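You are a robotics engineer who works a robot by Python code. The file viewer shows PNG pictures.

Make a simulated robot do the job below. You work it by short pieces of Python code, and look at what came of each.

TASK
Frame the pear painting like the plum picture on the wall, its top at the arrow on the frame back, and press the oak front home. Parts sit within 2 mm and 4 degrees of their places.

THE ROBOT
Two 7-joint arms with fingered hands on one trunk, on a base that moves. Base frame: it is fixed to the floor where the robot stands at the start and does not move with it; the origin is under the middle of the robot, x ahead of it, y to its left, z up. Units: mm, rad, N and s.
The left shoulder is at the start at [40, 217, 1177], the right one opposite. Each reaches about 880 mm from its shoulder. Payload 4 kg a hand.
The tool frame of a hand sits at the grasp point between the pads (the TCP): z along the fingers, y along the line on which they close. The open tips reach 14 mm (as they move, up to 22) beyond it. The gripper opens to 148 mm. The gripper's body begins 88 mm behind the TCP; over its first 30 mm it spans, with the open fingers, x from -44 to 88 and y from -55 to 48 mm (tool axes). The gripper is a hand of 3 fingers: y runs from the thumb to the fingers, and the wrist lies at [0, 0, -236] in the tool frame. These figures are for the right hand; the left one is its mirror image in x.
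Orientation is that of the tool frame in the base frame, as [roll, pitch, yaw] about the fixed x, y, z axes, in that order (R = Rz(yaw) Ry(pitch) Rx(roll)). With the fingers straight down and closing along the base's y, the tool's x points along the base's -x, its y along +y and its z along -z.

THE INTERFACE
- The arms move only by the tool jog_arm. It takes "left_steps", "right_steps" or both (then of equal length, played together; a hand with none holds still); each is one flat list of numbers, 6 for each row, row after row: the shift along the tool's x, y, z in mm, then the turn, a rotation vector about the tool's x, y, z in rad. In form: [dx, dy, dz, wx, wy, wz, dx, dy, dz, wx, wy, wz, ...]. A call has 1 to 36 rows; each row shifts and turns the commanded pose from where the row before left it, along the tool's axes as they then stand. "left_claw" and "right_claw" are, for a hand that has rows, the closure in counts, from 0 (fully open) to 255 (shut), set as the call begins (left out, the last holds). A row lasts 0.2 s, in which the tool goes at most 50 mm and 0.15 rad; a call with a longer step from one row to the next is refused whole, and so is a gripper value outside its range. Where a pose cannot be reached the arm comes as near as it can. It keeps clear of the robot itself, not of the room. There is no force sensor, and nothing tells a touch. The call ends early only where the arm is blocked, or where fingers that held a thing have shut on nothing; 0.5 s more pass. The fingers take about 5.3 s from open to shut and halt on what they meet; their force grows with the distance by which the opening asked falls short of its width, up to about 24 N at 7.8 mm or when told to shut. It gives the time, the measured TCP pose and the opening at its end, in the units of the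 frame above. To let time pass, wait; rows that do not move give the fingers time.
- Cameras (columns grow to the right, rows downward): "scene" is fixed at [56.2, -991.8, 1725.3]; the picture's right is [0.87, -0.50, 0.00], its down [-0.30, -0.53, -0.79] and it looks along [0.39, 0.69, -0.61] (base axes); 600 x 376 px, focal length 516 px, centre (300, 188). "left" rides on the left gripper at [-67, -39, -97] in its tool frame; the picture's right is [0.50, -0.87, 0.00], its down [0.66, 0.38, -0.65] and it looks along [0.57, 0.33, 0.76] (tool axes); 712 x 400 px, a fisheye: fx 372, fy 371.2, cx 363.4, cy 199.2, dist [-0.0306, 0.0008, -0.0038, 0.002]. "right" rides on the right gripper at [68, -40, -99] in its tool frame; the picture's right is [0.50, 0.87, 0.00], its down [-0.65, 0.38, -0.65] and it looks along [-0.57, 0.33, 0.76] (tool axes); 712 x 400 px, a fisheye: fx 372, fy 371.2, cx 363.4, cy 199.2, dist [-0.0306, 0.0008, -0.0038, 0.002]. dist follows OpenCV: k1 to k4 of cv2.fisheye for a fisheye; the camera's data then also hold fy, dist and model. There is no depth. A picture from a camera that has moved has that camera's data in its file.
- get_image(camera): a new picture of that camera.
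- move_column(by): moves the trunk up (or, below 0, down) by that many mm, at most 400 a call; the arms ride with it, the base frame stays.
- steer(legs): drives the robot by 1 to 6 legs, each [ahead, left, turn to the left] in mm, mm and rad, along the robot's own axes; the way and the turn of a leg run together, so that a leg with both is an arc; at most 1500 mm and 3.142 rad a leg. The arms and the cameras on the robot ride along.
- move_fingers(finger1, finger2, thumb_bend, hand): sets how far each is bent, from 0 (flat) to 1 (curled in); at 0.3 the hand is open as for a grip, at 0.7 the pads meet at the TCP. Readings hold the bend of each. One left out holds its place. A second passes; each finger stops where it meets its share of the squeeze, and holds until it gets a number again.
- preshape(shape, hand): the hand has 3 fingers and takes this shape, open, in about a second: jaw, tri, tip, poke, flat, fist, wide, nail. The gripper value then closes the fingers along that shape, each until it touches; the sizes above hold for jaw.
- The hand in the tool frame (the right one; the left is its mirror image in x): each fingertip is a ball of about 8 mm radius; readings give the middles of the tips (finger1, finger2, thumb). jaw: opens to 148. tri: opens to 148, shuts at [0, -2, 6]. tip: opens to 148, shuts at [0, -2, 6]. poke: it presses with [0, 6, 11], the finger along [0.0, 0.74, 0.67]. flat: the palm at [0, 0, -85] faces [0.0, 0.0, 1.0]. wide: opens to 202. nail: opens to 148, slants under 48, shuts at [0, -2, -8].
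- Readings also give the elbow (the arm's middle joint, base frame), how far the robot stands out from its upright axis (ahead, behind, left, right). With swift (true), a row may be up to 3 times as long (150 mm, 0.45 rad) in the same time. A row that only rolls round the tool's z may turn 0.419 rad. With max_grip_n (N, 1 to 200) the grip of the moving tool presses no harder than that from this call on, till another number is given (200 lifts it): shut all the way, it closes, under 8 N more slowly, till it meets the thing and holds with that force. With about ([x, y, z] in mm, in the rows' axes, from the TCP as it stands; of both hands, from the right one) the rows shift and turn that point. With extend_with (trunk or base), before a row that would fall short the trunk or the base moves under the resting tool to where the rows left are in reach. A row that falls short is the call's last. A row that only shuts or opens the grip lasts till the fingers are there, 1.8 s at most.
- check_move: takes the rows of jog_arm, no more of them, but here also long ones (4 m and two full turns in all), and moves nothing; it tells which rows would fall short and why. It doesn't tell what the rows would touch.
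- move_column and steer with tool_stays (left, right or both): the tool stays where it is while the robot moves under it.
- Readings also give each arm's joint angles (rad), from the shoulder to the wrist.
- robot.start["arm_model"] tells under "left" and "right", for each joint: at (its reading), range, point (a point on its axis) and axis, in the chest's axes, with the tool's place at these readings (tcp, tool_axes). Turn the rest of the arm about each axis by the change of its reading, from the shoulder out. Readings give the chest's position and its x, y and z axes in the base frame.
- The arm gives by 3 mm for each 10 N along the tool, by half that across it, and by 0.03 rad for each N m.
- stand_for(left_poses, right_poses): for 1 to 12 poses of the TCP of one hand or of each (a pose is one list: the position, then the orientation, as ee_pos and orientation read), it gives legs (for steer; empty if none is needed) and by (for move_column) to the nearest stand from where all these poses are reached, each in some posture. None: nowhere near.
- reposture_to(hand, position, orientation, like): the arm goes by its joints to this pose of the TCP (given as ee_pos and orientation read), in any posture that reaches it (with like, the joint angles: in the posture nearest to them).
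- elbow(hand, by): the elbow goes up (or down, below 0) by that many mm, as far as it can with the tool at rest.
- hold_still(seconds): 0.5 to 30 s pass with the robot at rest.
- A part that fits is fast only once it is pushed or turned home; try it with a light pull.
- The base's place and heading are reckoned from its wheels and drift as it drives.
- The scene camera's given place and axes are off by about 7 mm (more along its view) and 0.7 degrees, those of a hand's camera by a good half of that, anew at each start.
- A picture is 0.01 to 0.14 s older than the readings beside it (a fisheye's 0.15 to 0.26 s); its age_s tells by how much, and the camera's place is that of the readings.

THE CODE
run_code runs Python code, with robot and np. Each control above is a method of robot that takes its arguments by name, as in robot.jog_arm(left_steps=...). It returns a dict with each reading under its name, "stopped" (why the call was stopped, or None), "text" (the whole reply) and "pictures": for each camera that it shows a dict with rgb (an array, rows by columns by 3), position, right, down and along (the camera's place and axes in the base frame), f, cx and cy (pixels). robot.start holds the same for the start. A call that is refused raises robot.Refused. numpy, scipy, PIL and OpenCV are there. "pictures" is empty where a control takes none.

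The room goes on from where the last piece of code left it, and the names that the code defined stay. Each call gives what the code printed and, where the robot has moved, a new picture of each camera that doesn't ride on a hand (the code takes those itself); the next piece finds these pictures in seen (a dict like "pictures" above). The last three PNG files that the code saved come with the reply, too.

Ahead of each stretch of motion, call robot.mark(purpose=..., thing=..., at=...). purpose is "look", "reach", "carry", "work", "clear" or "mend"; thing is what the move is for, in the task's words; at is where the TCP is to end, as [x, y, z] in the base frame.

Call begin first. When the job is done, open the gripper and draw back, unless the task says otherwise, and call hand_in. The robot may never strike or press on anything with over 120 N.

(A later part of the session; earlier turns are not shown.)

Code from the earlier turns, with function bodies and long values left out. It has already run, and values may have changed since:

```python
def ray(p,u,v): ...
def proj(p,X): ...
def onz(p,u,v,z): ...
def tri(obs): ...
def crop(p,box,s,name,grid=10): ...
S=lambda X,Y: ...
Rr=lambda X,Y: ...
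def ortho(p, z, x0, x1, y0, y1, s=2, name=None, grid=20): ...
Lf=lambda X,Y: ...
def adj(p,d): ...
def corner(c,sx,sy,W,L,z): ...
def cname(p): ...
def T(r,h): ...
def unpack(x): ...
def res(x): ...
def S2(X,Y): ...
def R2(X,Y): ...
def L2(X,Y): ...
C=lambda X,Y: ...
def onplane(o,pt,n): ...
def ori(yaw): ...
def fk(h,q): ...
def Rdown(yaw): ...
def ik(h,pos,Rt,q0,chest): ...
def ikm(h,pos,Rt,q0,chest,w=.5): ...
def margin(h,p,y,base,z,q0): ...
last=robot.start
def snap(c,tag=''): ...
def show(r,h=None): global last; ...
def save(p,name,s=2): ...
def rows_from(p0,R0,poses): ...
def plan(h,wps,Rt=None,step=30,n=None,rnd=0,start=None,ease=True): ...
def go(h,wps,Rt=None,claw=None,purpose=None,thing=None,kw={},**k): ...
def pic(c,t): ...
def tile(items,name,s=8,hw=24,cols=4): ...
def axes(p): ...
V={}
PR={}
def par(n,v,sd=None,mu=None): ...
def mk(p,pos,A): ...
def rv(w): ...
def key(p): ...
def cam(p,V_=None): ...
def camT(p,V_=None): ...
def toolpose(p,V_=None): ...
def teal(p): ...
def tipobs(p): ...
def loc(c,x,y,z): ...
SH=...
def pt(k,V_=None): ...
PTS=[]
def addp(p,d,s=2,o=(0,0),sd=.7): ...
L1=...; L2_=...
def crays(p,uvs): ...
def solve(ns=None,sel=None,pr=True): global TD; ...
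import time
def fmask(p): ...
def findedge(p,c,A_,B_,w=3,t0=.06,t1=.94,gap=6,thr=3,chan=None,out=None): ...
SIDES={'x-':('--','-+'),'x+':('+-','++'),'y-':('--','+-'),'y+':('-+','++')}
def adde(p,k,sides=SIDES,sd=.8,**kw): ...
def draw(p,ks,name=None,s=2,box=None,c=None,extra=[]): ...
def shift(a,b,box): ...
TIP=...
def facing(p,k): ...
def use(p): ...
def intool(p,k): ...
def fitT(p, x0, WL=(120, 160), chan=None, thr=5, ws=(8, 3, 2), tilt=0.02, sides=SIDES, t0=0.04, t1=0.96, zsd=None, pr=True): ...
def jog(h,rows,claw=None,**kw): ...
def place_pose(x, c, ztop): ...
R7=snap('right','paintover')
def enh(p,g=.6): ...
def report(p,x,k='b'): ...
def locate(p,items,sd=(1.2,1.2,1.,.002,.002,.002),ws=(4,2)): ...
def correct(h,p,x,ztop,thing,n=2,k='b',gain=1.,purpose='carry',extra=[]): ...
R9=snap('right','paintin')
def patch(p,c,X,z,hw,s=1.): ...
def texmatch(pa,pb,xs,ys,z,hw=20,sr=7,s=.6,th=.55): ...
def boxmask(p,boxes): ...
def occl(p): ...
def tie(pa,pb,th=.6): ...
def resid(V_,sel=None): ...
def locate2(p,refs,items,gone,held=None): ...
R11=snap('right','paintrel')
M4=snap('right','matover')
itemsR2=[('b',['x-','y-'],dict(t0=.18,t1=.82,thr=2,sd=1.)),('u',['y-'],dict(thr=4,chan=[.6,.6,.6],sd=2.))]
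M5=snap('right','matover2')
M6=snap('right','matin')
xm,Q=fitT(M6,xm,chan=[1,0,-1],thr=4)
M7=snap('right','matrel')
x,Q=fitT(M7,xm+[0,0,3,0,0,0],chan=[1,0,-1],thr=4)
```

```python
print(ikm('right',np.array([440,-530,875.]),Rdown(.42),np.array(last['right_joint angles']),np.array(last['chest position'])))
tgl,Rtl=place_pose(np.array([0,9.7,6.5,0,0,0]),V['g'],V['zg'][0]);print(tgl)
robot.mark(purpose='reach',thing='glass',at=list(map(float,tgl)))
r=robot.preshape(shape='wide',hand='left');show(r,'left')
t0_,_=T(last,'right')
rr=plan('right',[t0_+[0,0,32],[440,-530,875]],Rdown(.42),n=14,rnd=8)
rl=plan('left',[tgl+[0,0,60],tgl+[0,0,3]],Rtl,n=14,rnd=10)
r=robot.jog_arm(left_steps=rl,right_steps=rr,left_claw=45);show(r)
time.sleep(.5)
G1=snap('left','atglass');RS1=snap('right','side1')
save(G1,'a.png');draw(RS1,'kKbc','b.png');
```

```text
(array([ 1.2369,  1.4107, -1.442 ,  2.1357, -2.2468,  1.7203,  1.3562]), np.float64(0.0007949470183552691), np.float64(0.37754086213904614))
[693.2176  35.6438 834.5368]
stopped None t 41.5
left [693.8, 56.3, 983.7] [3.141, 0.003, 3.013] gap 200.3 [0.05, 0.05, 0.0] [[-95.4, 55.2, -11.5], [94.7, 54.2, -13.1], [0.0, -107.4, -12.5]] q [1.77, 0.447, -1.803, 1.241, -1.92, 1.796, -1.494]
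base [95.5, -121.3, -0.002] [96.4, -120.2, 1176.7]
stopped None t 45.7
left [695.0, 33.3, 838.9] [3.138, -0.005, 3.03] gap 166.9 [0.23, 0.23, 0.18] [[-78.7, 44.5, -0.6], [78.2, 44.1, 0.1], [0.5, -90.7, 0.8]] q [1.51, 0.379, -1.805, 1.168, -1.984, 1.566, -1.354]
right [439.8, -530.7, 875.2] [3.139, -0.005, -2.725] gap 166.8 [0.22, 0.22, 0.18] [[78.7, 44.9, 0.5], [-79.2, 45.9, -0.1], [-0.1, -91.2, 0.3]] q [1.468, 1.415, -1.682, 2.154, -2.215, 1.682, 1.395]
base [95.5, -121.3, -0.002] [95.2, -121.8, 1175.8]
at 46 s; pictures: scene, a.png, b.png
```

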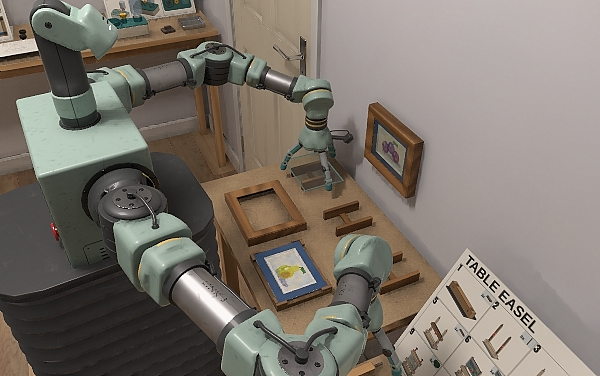

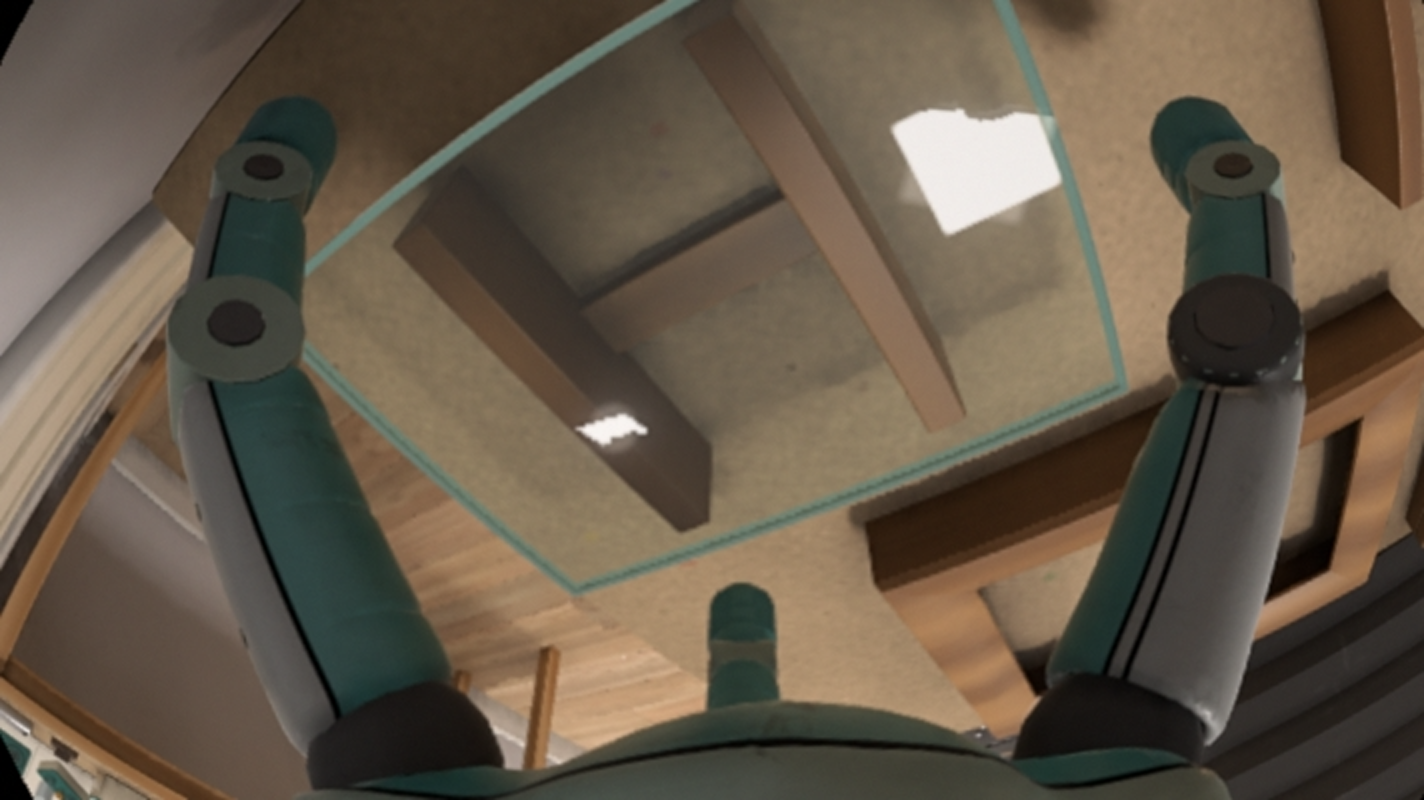

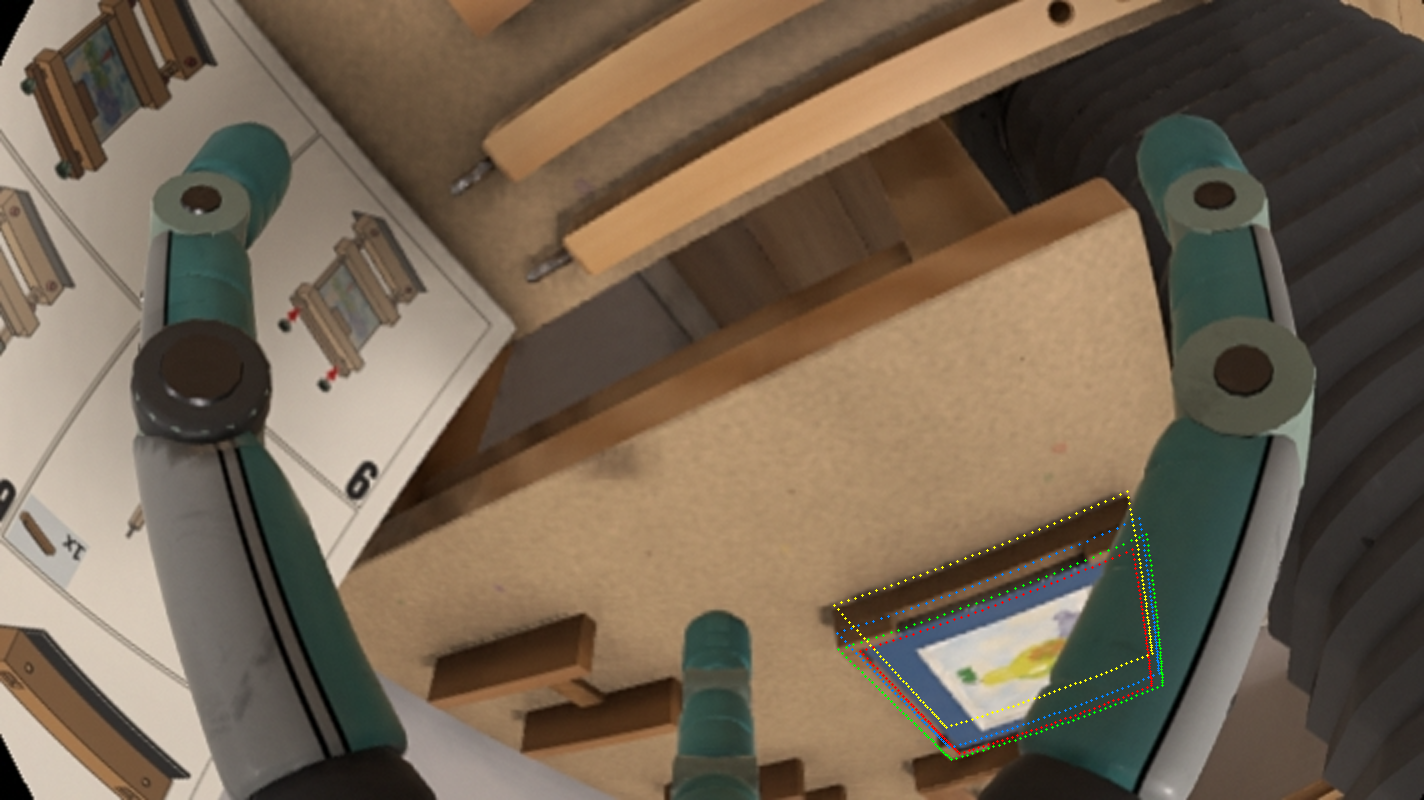

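```python
TIP+=tipobs(G1)
G1['gone']='pm';RS1['gone']='pm';use(G1);PR[key(G1)]=(np.zeros(6),np.array([1,1,.8,.002,.002,.002]))
GC=[1,-.5,-.5]
addp(G1,{'g-+':(575,597),'g--':(1127,392),'u++':(865,522),'u+-':(1389,290),'i++':(976,588),'i+-':(1362,418)})
solve([key(G1)],sel=lambda q:q is G1)
adde(G1,'g',chan=GC,thr=4,w=3,sd=1.2);adde(L2_,'g',chan=GC,thr=4,w=2,sd=1.5);tie(L2_,G1)
for p in (G1,L2_,L1):adde(p,'u',['x+'],thr=4,chan=[.6,.6,.6],sd=2.,w=2)
solve([k for k in V if 'left' in k or k[0]=='F' or k in('g','WLg','zg','odo','o','WLo','zo','WLi','zi')]+['F9','F10','F11'])
xg,Q=fitT(G1,[0,10,10,0,0,0],chan=GC,thr=4)
draw(G1,'','a.png',c=camT(G1),extra=[Q]);print(G1['tips'],[V['F%d'%j] for j in range(6,12)])
```

```text
N_left_atglass [ 1.1799 -0.1735 -0.968   0.0016 -0.0002 -0.0005] +- [0.466 0.457 0.456 0.002 0.002 0.002]
cost 48.18151332588124 184
tie wait atglass 4
M_left [-1.6048  4.1289 -9.737  -0.0081 -0.0058  0.0013] +- [0.372 0.324 0.347 0.002 0.002 0.001]
odo [ 0.5927 -0.8578  0.0012] +- [0.099 0.143 0.   ]
g [694.3017  45.6063  -0.112 ] +- [0.191 0.226 0.002]
o [499.2286 -28.8412  -0.1043] +- [0.17  0.165 0.001]
WLg [120.4943 160.5885] +- [0.291 0.368]
zg [828.3865] +- [0.3]
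WLo [159.2992 198.6781] +- [0.365 0.339]
zo [822.2589] +- [0.375]
WLi [106.6125 146.7806] +- [0.553 0.532]
zi [819.7632] +- [0.313]
N_left_start [-0.0124 -0.8759 -0.0191 -0.0018 -0.     -0.0002] +- [0.727 0.808 0.609 0.002 0.002 0.001]
N_left_stand [ 1.1332 -0.784   0.603  -0.0007 -0.0015  0.0004] +- [0.717 0.688 0.488 0.001 0.001 0.001]
N_left_wait [ 1.4234 -0.0538  0.0751  0.0008 -0.0015  0.001 ] +- [0.379 0.444 0.412 0.001 0.001 0.001]
N_left_atglass [ 1.4216  0.1534 -0.98    0.0017  0.0011 -0.0006] +- [0.408 0.415 0.435 0.002 0.001 0.001]
cost 697.786718857712 4472
fit [ 1.5754 11.8319 10.5661  0.002  -0.0037  0.0023] [33, 49, 37, 27] med 0.1
[[-78.7  44.5  -0.6]
 [ 78.2  44.1   0.1]
 [  0.5 -90.7   0.8]] [array([ 0.2196,  0.0421, -0.0223]), array([-0.0176, -0.1132,  0.0892]), array([-0.5762, -0.6068,  0.0981]), array([ 0.2691,  0.0841, -0.0409]), array([-0.2655,  0.7756, -0.09  ]), array([-0.4156, -0.3888,  0.0893])]
at 46 s; pictures: a.png
```

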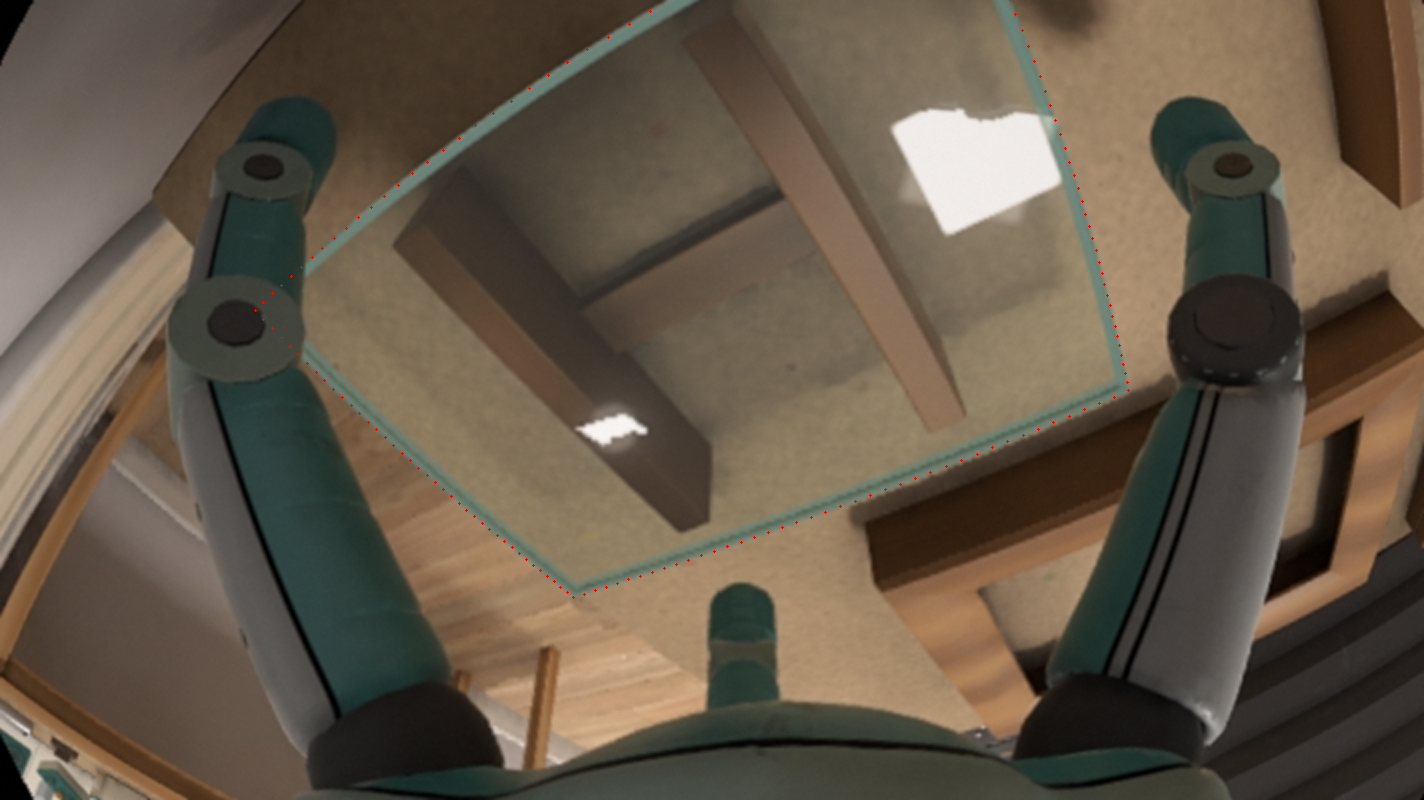

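```python
robot.mark(purpose='reach',thing='glass',at=[693.5,35.5,834.7])
r=jog('left',[[1.5,1.7,4.2,0,0,0]]+[[0]*6]*4,claw=255,max_grip_n=7.9)
time.sleep(.7)
G2=snap('left','gripglass');xg,Q=fitT(G2,[0,10.5,6.3,0,0,0],chan=GC,thr=4)
draw(G2,'','a.png',c=camT(G2),extra=[Q])
if 4<xg[2]<8.3 and last['left_finger_gap']>130:
    t0_,R0_=T(last,'left')
    r=go('left',[t0_+[0,0,10]],purpose='carry',thing='glass',n=3)
    time.sleep(.5)
    G3=snap('left','liftglass');xg,Q=fitT(G3,xg,chan=GC,thr=4)
    draw(G3,'','b.png',c=camT(G3),extra=[Q])
```

```text
stopped None t 47.3
left [693.7, 36.4, 835.4] [3.138, -0.005, 3.03] gap 140.0 [0.32, 0.32, 0.32] [[-68.2, 39.0, 6.1], [68.9, 39.0, 6.2], [0.7, -77.0, 6.7]] q [1.503, 0.386, -1.806, 1.175, -1.988, 1.557, -1.349]
base [95.5, -121.3, -0.002] [95.3, -121.8, 1175.8]
fit [ 0.6339 11.7082  6.4058  0.0024 -0.004   0.0011] [20, 38, 10, 20] med 0.11
stopped None t 48.4
left [693.8, 35.9, 843.9] [3.137, -0.003, 3.031] gap 137.5 [0.34, 0.34, 0.33] [[-65.0, 36.2, 7.6], [63.8, 36.0, 7.2], [0.1, -75.4, 6.7]] q [1.52, 0.393, -1.806, 1.19, -1.984, 1.569, -1.347]
base [95.5, -121.3, -0.002] [95.2, -121.8, 1175.8]
fit [ 0.6261 11.6744  6.5782  0.0059 -0.0037 -0.0001] [16, 36, 10, 18] med 0.11
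at 48 s; pictures: scene, a.png, b.png
```

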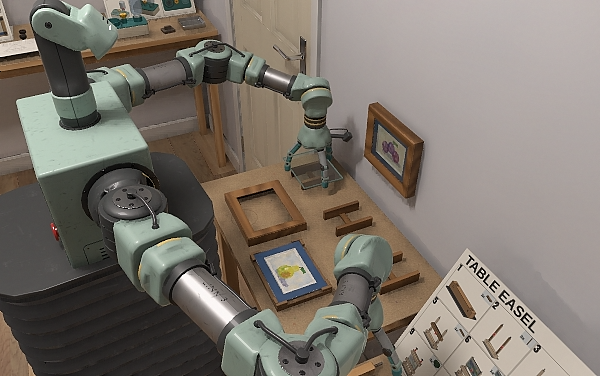

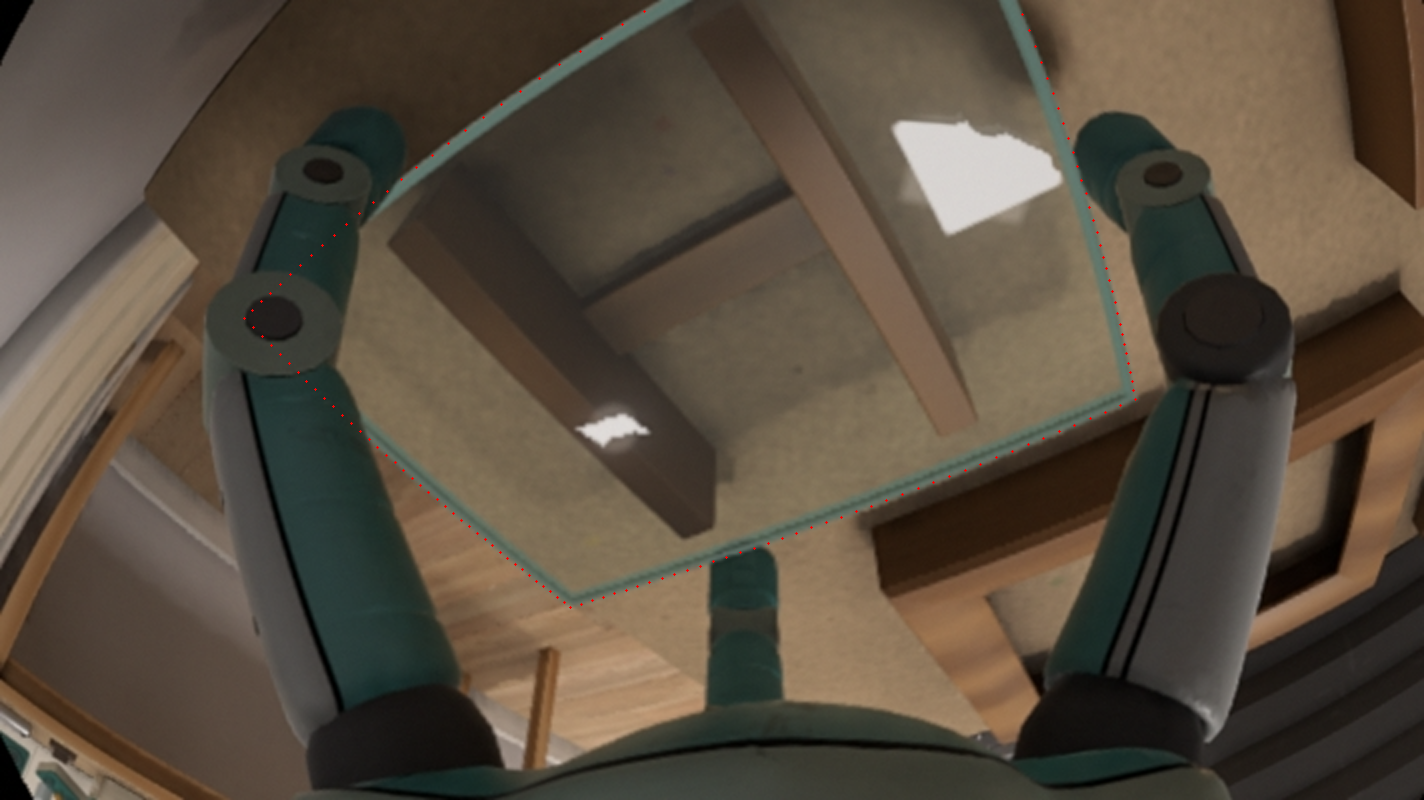

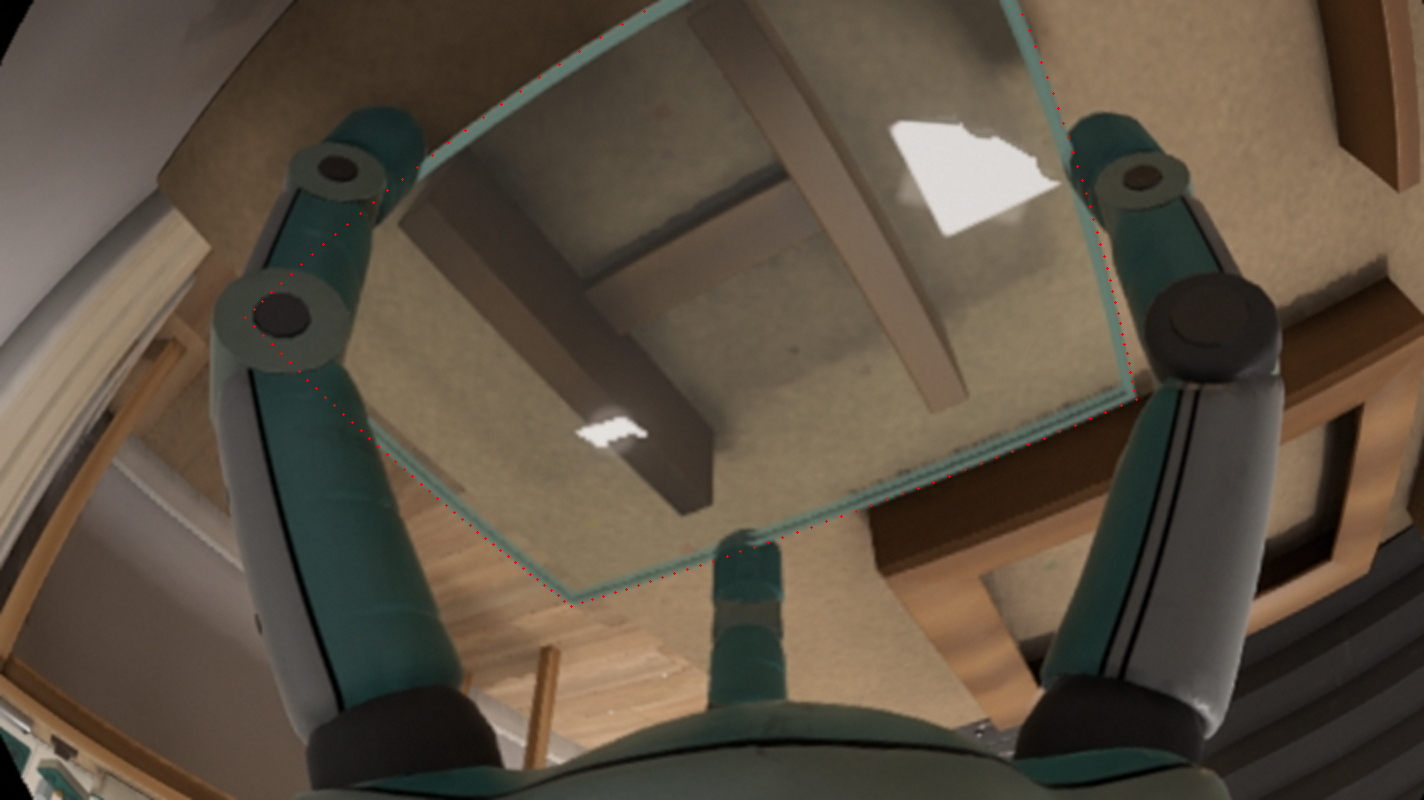

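```python
G3b=snap('left','liftglass2');x,Q=fitT(G3b,xg,chan=GC,thr=4)
tgt,Rt=place_pose(x,V['b'],828.);print(tgt);t0_,R0_=T(last,'left')
wps=[t0_+[-14,-16,18],tgt+[20,24,26],tgt]
cm=robot.check_move(left_steps=plan('left',wps,Rt,step=20,rnd=10));print(cm['text'])
```

```text
fit [ 0.6324 11.693   6.5796  0.006  -0.0038 -0.0002] [17, 36, 10, 18] med 0.12
[ 452.6118 -266.3047  834.5069]
every row is in reach
left fingertips at the last pose, as now bent (base frame): [[520.0, -236.0, 831.0], [390.0, -223.0, 831.0], [443.0, -340.0, 831.0]]
at 48 s; pictures: scene
```

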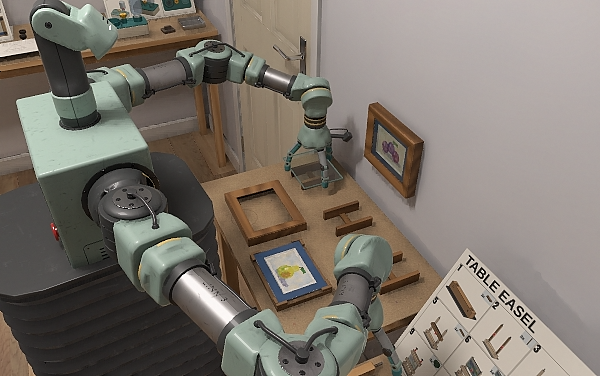

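```python
r=go('left',wps,Rt,purpose='carry',thing='glass',step=20,rnd=10)
time.sleep(.5)
G4=snap('left','glassover');RS2=snap('right','side2')
xg,Q=fitT(G4,xg,chan=[1,-1,0],thr=3,ws=(3,2))
itemsL=[('b',['x+','y-'],dict(t0=.18,t1=.82,thr=2,sd=1.))]
G4['gone']='pmg';use(G4);report(G4,xg)
draw(G4,'kKbu','a.png');draw(G4,'','b.png',c=camT(G4),extra=[Q]);crop(enh(RS2,.8),(400,220,600,400),5,'c.png')
```

```text
stopped None t 53.1
left [450.1, -264.3, 837.6] [-3.141, -0.008, 3.04] gap 137.6 [0.34, 0.34, 0.33] [[-65.7, 37.5, 5.6], [64.7, 36.4, 7.0], [0.1, -75.4, 6.7]] q [1.421, -0.148, -1.74, 1.634, -2.253, 1.719, -0.393]
base [95.5, -121.3, -0.002] [94.8, -123.5, 1175.6]
fit [ 0.7124 11.9331  6.637  -0.0008 -0.0019  0.0023] [19, 37, 10, 19] med 0.11
part centre [ 449.59   -253.7823  831.4399] off in back axes [-3.5289  0.4511] rot [-0.0006  0.0046 -0.0091] tool [ 449.1424 -265.7183  838.0948]
at 53 s; pictures: scene, a.png, b.png, c.png
```

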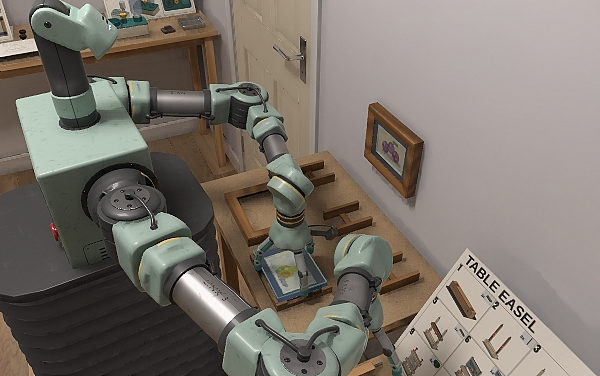

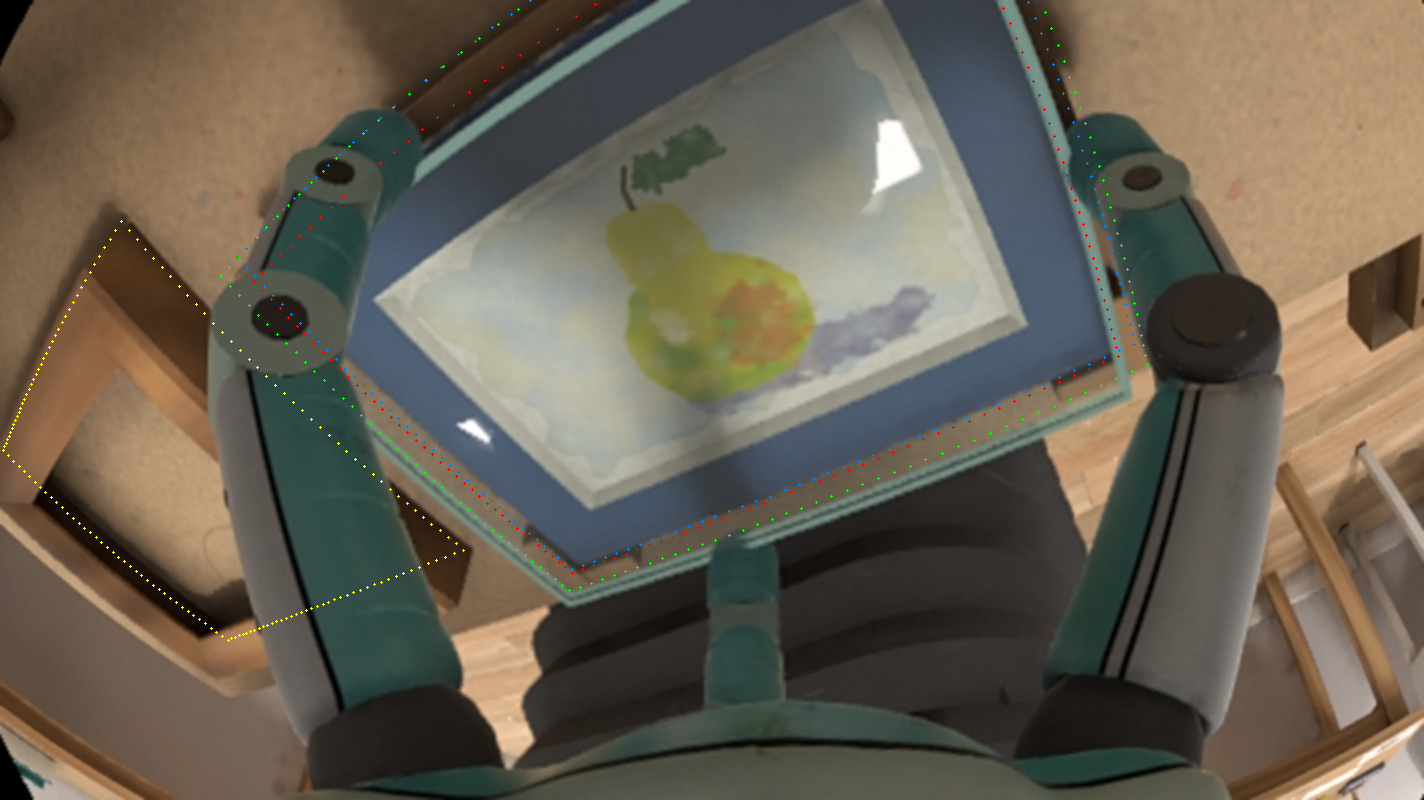

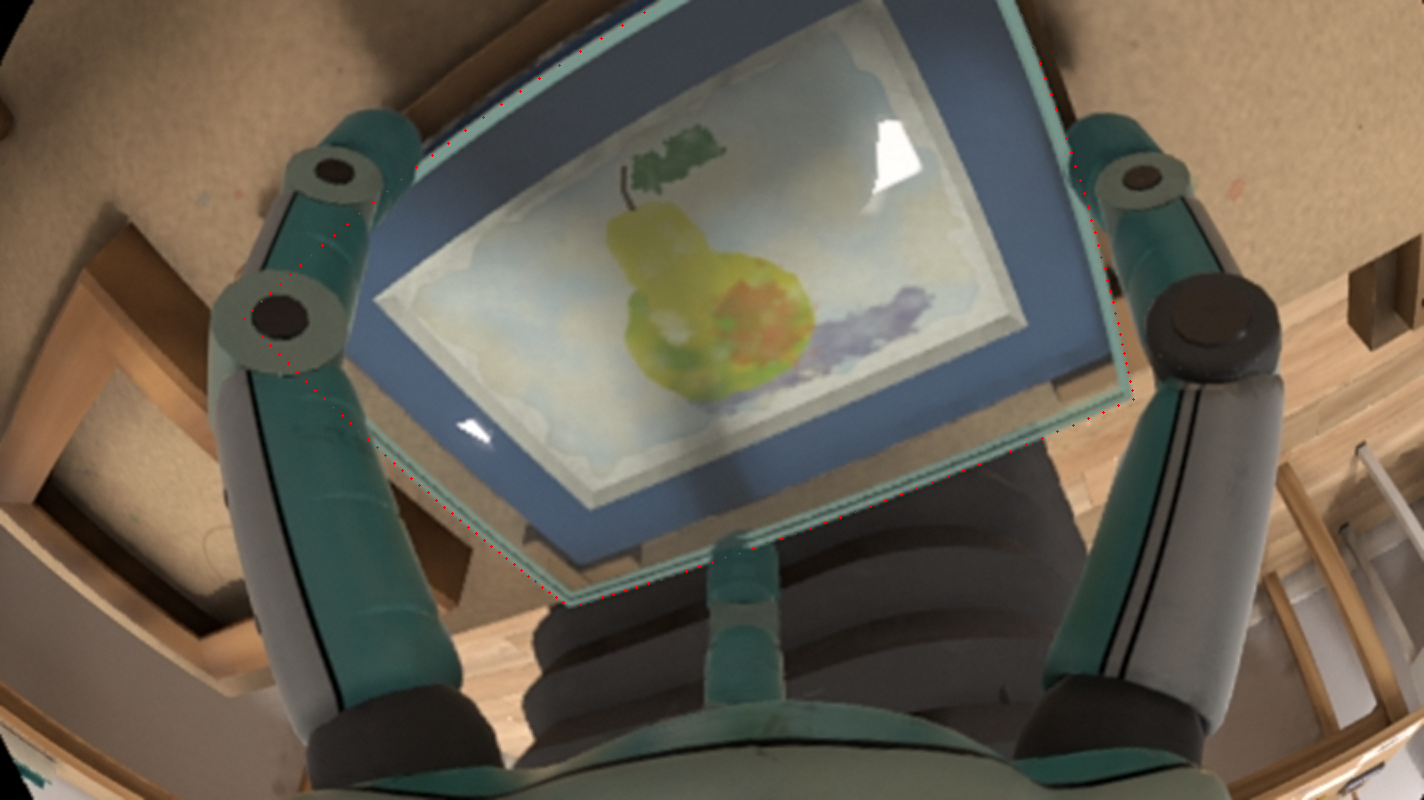

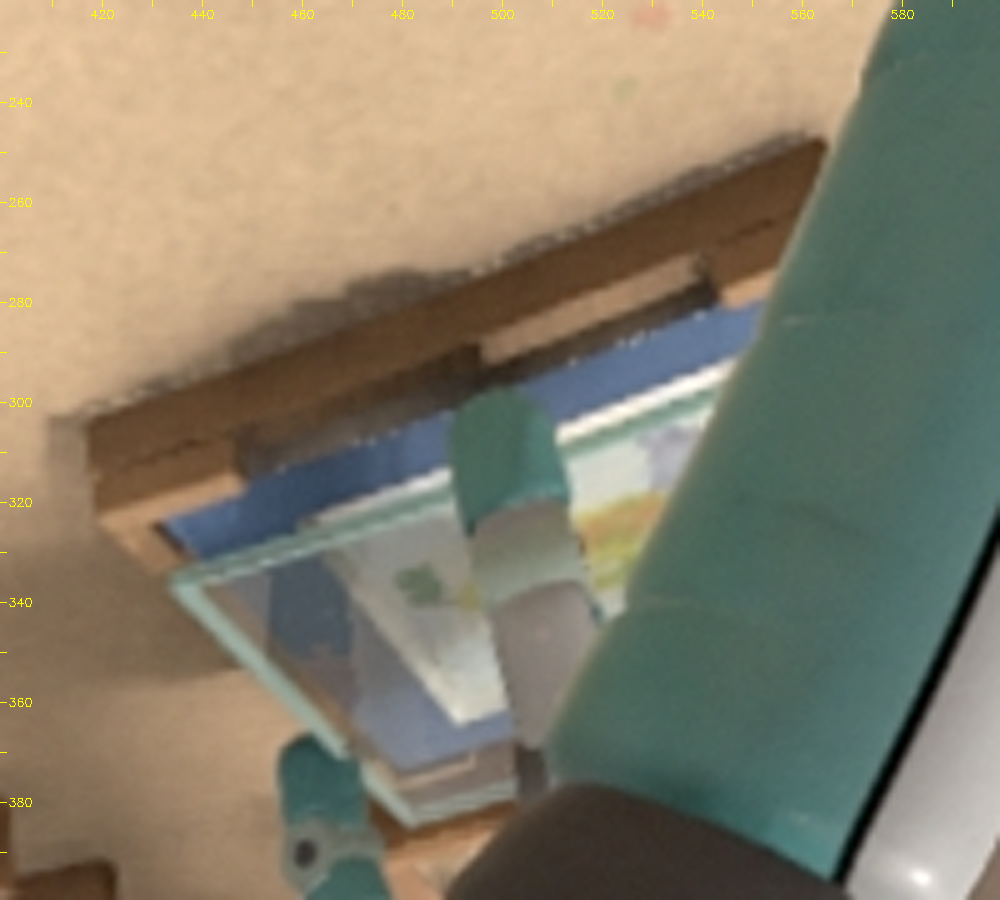

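```python
par('w',[453.0,-253.72,-.0935]);par('WLw',[85,125]);par('zw',818.3);SH['w']=('w','WLw','zw');par('WL0',[120,160]);SH['W']=('w','WL0','zw')
cw=np.array([onz(cam(M7),X/2-.5,Y/2-.5,818.3) for X,Y in [(562,42),(1121,361),(887,576),(417,403)]]);print(cw,cw.mean(0))
V['WLw']=np.array([np.linalg.norm(cw[1]-cw[2]),np.linalg.norm(cw[0]-cw[1])])
WK=dict(chan=[-.7,-.6,-.3],thr=6,sd=.8)
for w in (3,2):
    adde(M7,'w',w=w,**WK);solve(['w','WLw'],sel=lambda q:q is M7)
itemsL=[('w',SIDES,WK),('b',['x+','y-'],dict(t0=.18,t1=.82,thr=2,sd=1.5))]
addp(G4,{'T4':(1236,189),'T3':(203,200),'k-+':(580,569),'k--':(1111,368)})
locate(G4,itemsL[:1],sd=(2,2,2,.004,.004,.004),ws=(7,3))
locate(G4,itemsL,sd=(2,2,2,.004,.004,.004),ws=(2,));report(G4,xg)
for p,k,uv,sd in PTS:
    if p is G4:print(k,proj(cam(p),pt(k))-uv)
draw(G4,'kKbuwW','a.png');
```

```text
[[ 406.6625 -310.5672  818.3   ]
 [ 417.7935 -189.001   818.3   ]
 [ 499.0895 -196.9847  818.3   ]
 [ 487.8758 -318.0171  818.3   ]] [ 452.8553 -253.6425  818.3   ]
w [ 453.0502 -253.6574   -0.0921] +- [0.046 0.059 0.001]
WLw [ 82.0906 122.0721] +- [0.092 0.118]
cost 83.29275604495928 597
w [ 453.0514 -253.6596   -0.0921] +- [0.047 0.059 0.001]
WLw [ 82.0933 122.0667] +- [0.092 0.118]
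cost 83.32574209534826 597
cost 98.07418886986534 308
N_left_glassover [3.5314 1.1975 1.3686 0.0007 0.0032 0.0023] +- [0.255 0.349 0.356 0.002 0.002 0.001]
cost 75.37508552011968 323
[('w--', 'w-+', 39), ('w+-', 'w++', 47), ('w--', 'w+-', 30), ('w-+', 'w++', 21)]
N_left_glassover [3.5445 1.1496 1.2974 0.0009 0.0036 0.0022] +- [0.251 0.339 0.332 0.002 0.002 0.001]
cost 81.00360496777333 340
[('w--', 'w-+', 39), ('w+-', 'w++', 47), ('w--', 'w+-', 30), ('w-+', 'w++', 21), ('b+-', 'b++', 6), ('b--', 'b+-', 11)]
part centre [ 452.5985 -252.6804  833.0358] off in back axes [-0.6371  1.8305] rot [ 0.0003  0.0083 -0.0069] tool [ 452.2013 -264.6234  839.6814]
T4 [ 0.3756 -0.1388]
T3 [ 0.756  -1.0265]
k-+ [0.9697 1.243 ]
k-- [ 5.4875 -4.7995]
at 53 s; pictures: a.png
```

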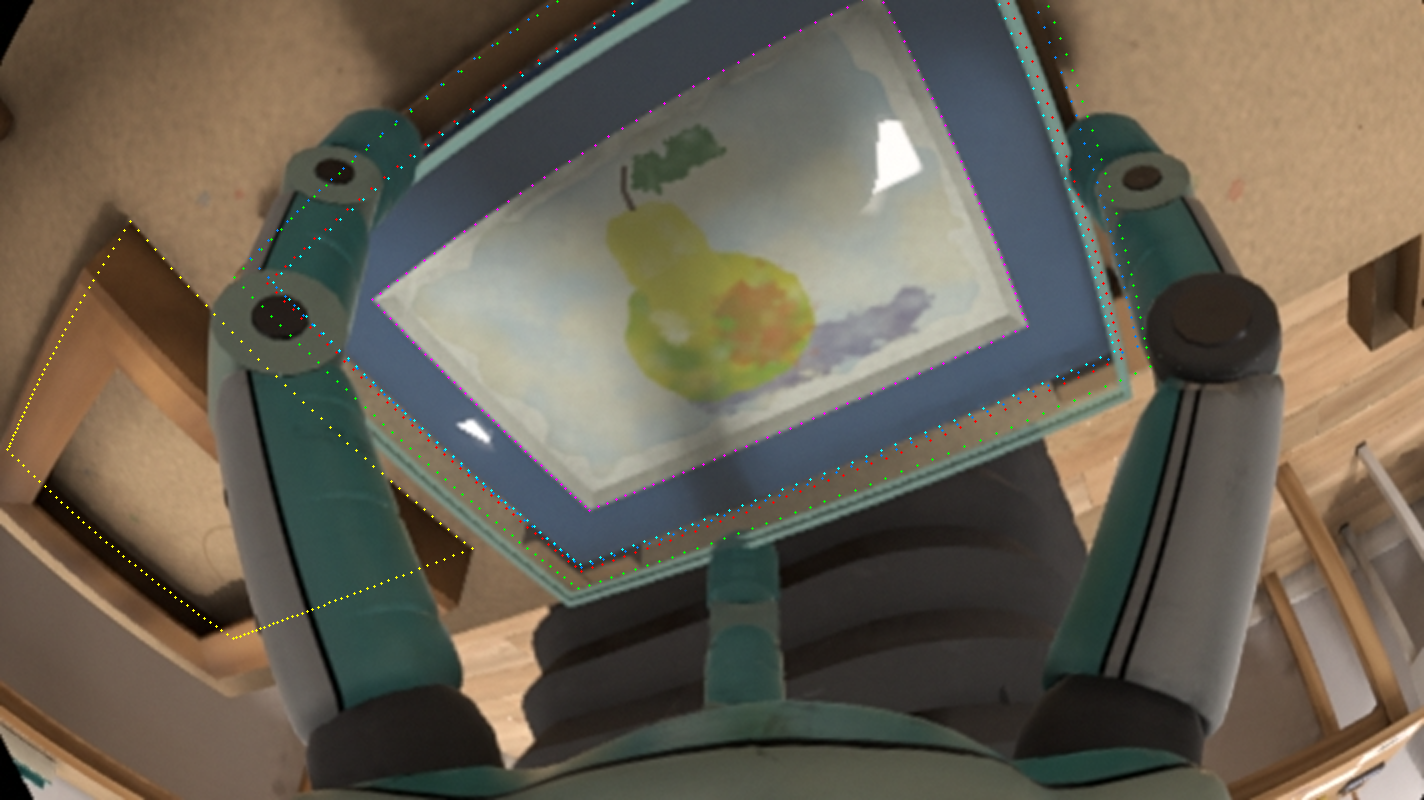

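```python
PTS[:]=[o for o in PTS if not(o[0] is G4 and o[1]=='k--')]
r=correct('left',G4,xg,825.3,'glass',n=3,gain=.8)
time.sleep(.4)
G5=snap('left','glassover2');RS3=snap('right','side3')
xg,Q=fitT(G5,xg,chan=[1,-1,0],thr=3,ws=(3,2))
locate(G5,itemsL[:1],sd=(3,3,3,.004,.004,.004),ws=(9,3));locate(G5,itemsL,sd=(3,3,3,.004,.004,.004),ws=(2,));report(G5,xg)
draw(G5,'kKbw','a.png');crop(enh(RS3,.8),(400,220,600,400),5,'c.png')
```

```text
[-0.2058 -0.4833  2.5773 -0.0001 -0.0022 -0.0018 -0.1992 -0.484   2.5777 -0.0001 -0.0022 -0.0018 -0.1927 -0.4847  2.578  -0.0001 -0.0022 -0.0018]
stopped None t 54.1
left [450.1, -266.3, 831.6] [3.139, 0.004, 3.05] gap 137.8 [0.34, 0.34, 0.33] [[-65.7, 37.5, 5.6], [64.7, 36.4, 7.0], [0.1, -75.4, 6.7]] q [1.408, -0.157, -1.754, 1.625, -2.271, 1.71, -0.375]
base [95.5, -121.3, -0.002] [94.9, -123.3, 1175.6]
fit [ 0.6535 11.8015  6.6788 -0.0018 -0.0047  0.0037] [19, 37, 10, 19] med 0.11
cost 52.34058379078066 323
N_left_glassover2 [1.6062 0.2393 0.3766 0.0001 0.0019 0.0022] +- [0.251 0.365 0.415 0.002 0.003 0.001]
cost 50.58082377468658 321
[('w--', 'w-+', 40), ('w+-', 'w++', 47), ('w--', 'w+-', 31), ('w-+', 'w++', 19)]
N_left_glassover2 [1.5752 0.2251 0.4101 0.0002 0.0016 0.0022] +- [0.243 0.347 0.373 0.002 0.002 0.001]
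cost 50.90769747357136 334
[('w--', 'w-+', 40), ('w+-', 'w++', 47), ('w--', 'w+-', 31), ('w-+', 'w++', 19), ('b+-', 'b++', 3), ('b--', 'b+-', 10)]
part centre [ 451.9272 -254.0648  824.4172] off in back axes [-1.1755  0.3892] rot [ 0.0046 -0.0067 -0.0008] tool [ 451.4925 -265.898   831.0576]
at 54 s; pictures: scene, a.png, c.png
```

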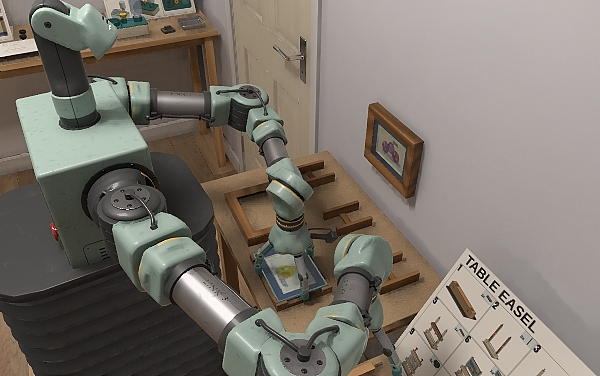

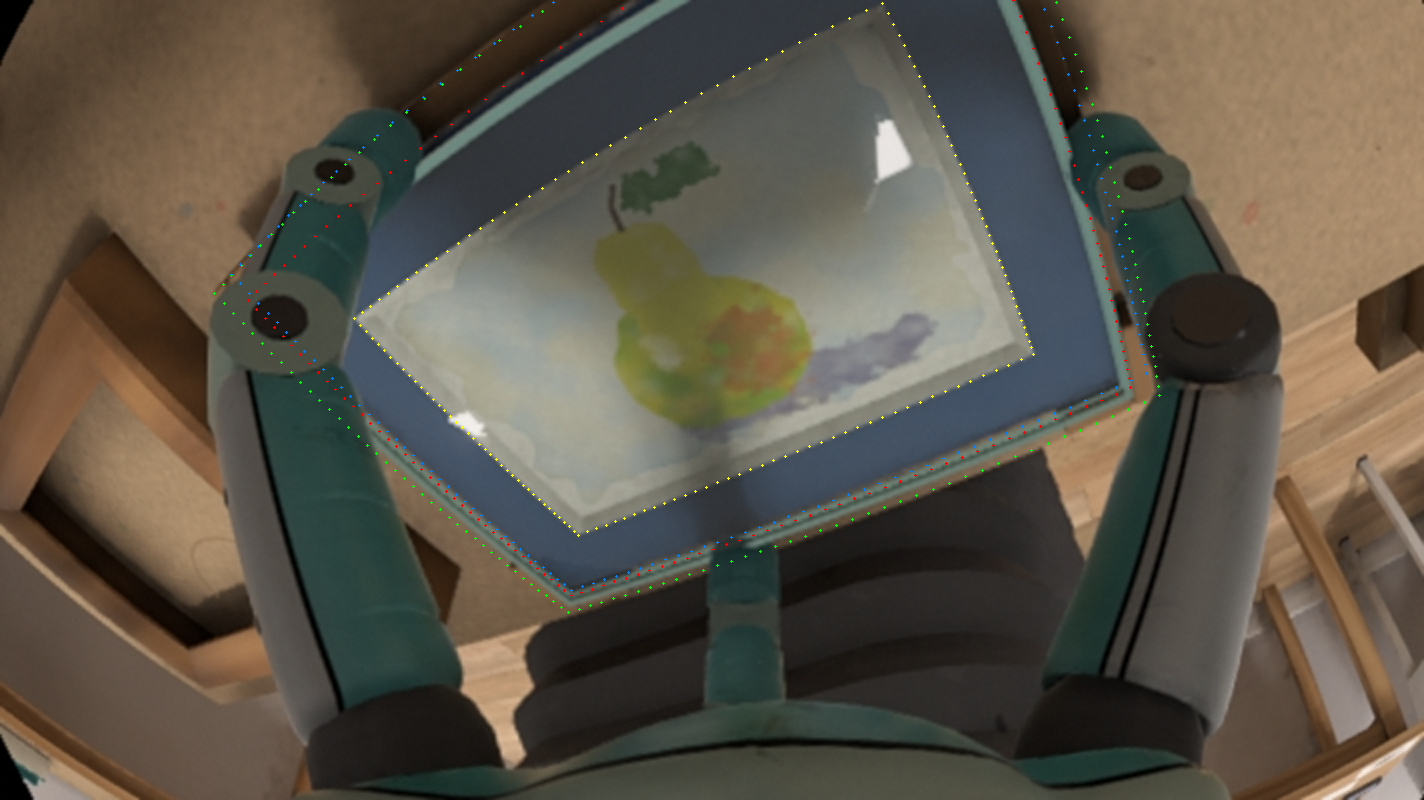

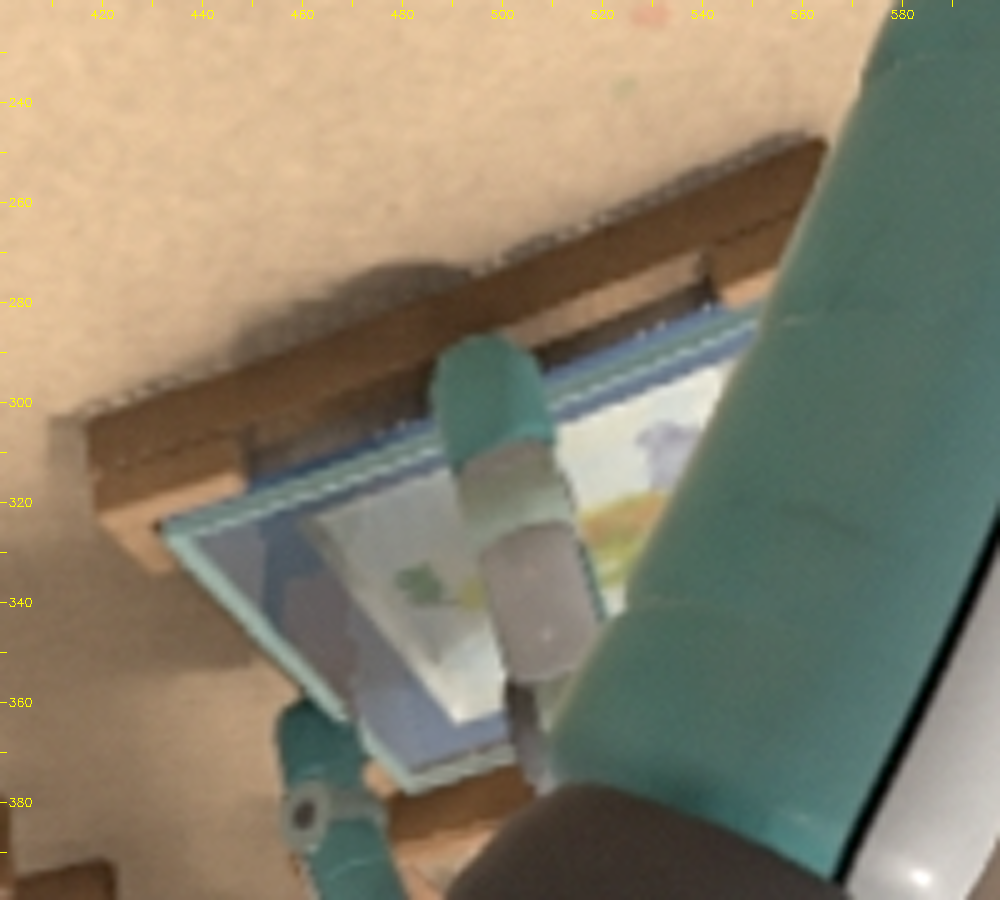

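```python
def lookL(tag):
    global xg
    time.sleep(.4);p=snap('left',tag);q=snap('right','side_'+tag)
    xg,Q=fitT(p,xg,chan=[1,-1,0],thr=3,ws=(3,2))
    locate(p,itemsL[:1],sd=(3,3,3,.004,.004,.004),ws=(9,3,2));report(p,xg)
    draw(p,'kK','a.png');crop(enh(q,.8),(400,220,600,400),5,'c.png');tile([(enh(p,.8),proj(cam(p),pt(k))) for k in ['k-+','k--']],'b.png',8,44,2)
    return p
robot.mark(purpose='carry',thing='glass',at=[452.5,-266,828])
r=jog('left',[[-1.15,-.1,.3,0,0,0]])
G6=lookL('glassover3')
```

```text
stopped None t 54.7
left [451.1, -266.1, 830.4] [3.138, 0.004, 3.05] gap 137.8 [0.34, 0.34, 0.33] [[-65.4, 37.0, 5.8], [64.7, 36.4, 7.0], [0.1, -75.4, 6.7]] q [1.408, -0.161, -1.754, 1.618, -2.269, 1.71, -0.38]
base [95.5, -121.3, -0.002] [94.9, -123.3, 1175.6]
fit [ 0.5866 11.6885  6.6491 -0.0023 -0.0034  0.0017] [17, 38, 10, 19] med 0.11
cost 70.52737432752409 325
cost 52.177408286448895 326
N_left_glassover3 [ 1.1256  0.7066 -1.1585  0.0001  0.0014  0.002 ] +- [0.248 0.363 0.418 0.002 0.003 0.001]
cost 51.955636615419905 326
[('w--', 'w-+', 40), ('w+-', 'w++', 46), ('w--', 'w+-', 31), ('w-+', 'w++', 19)]
part centre [ 452.5726 -254.7402  824.112 ] off in back axes [-0.4695 -0.2226] rot [ 0.0062 -0.0044  0.0021] tool [ 452.0992 -266.4626  830.7102]
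at 55 s; pictures: scene, a.png, c.png, b.png
```

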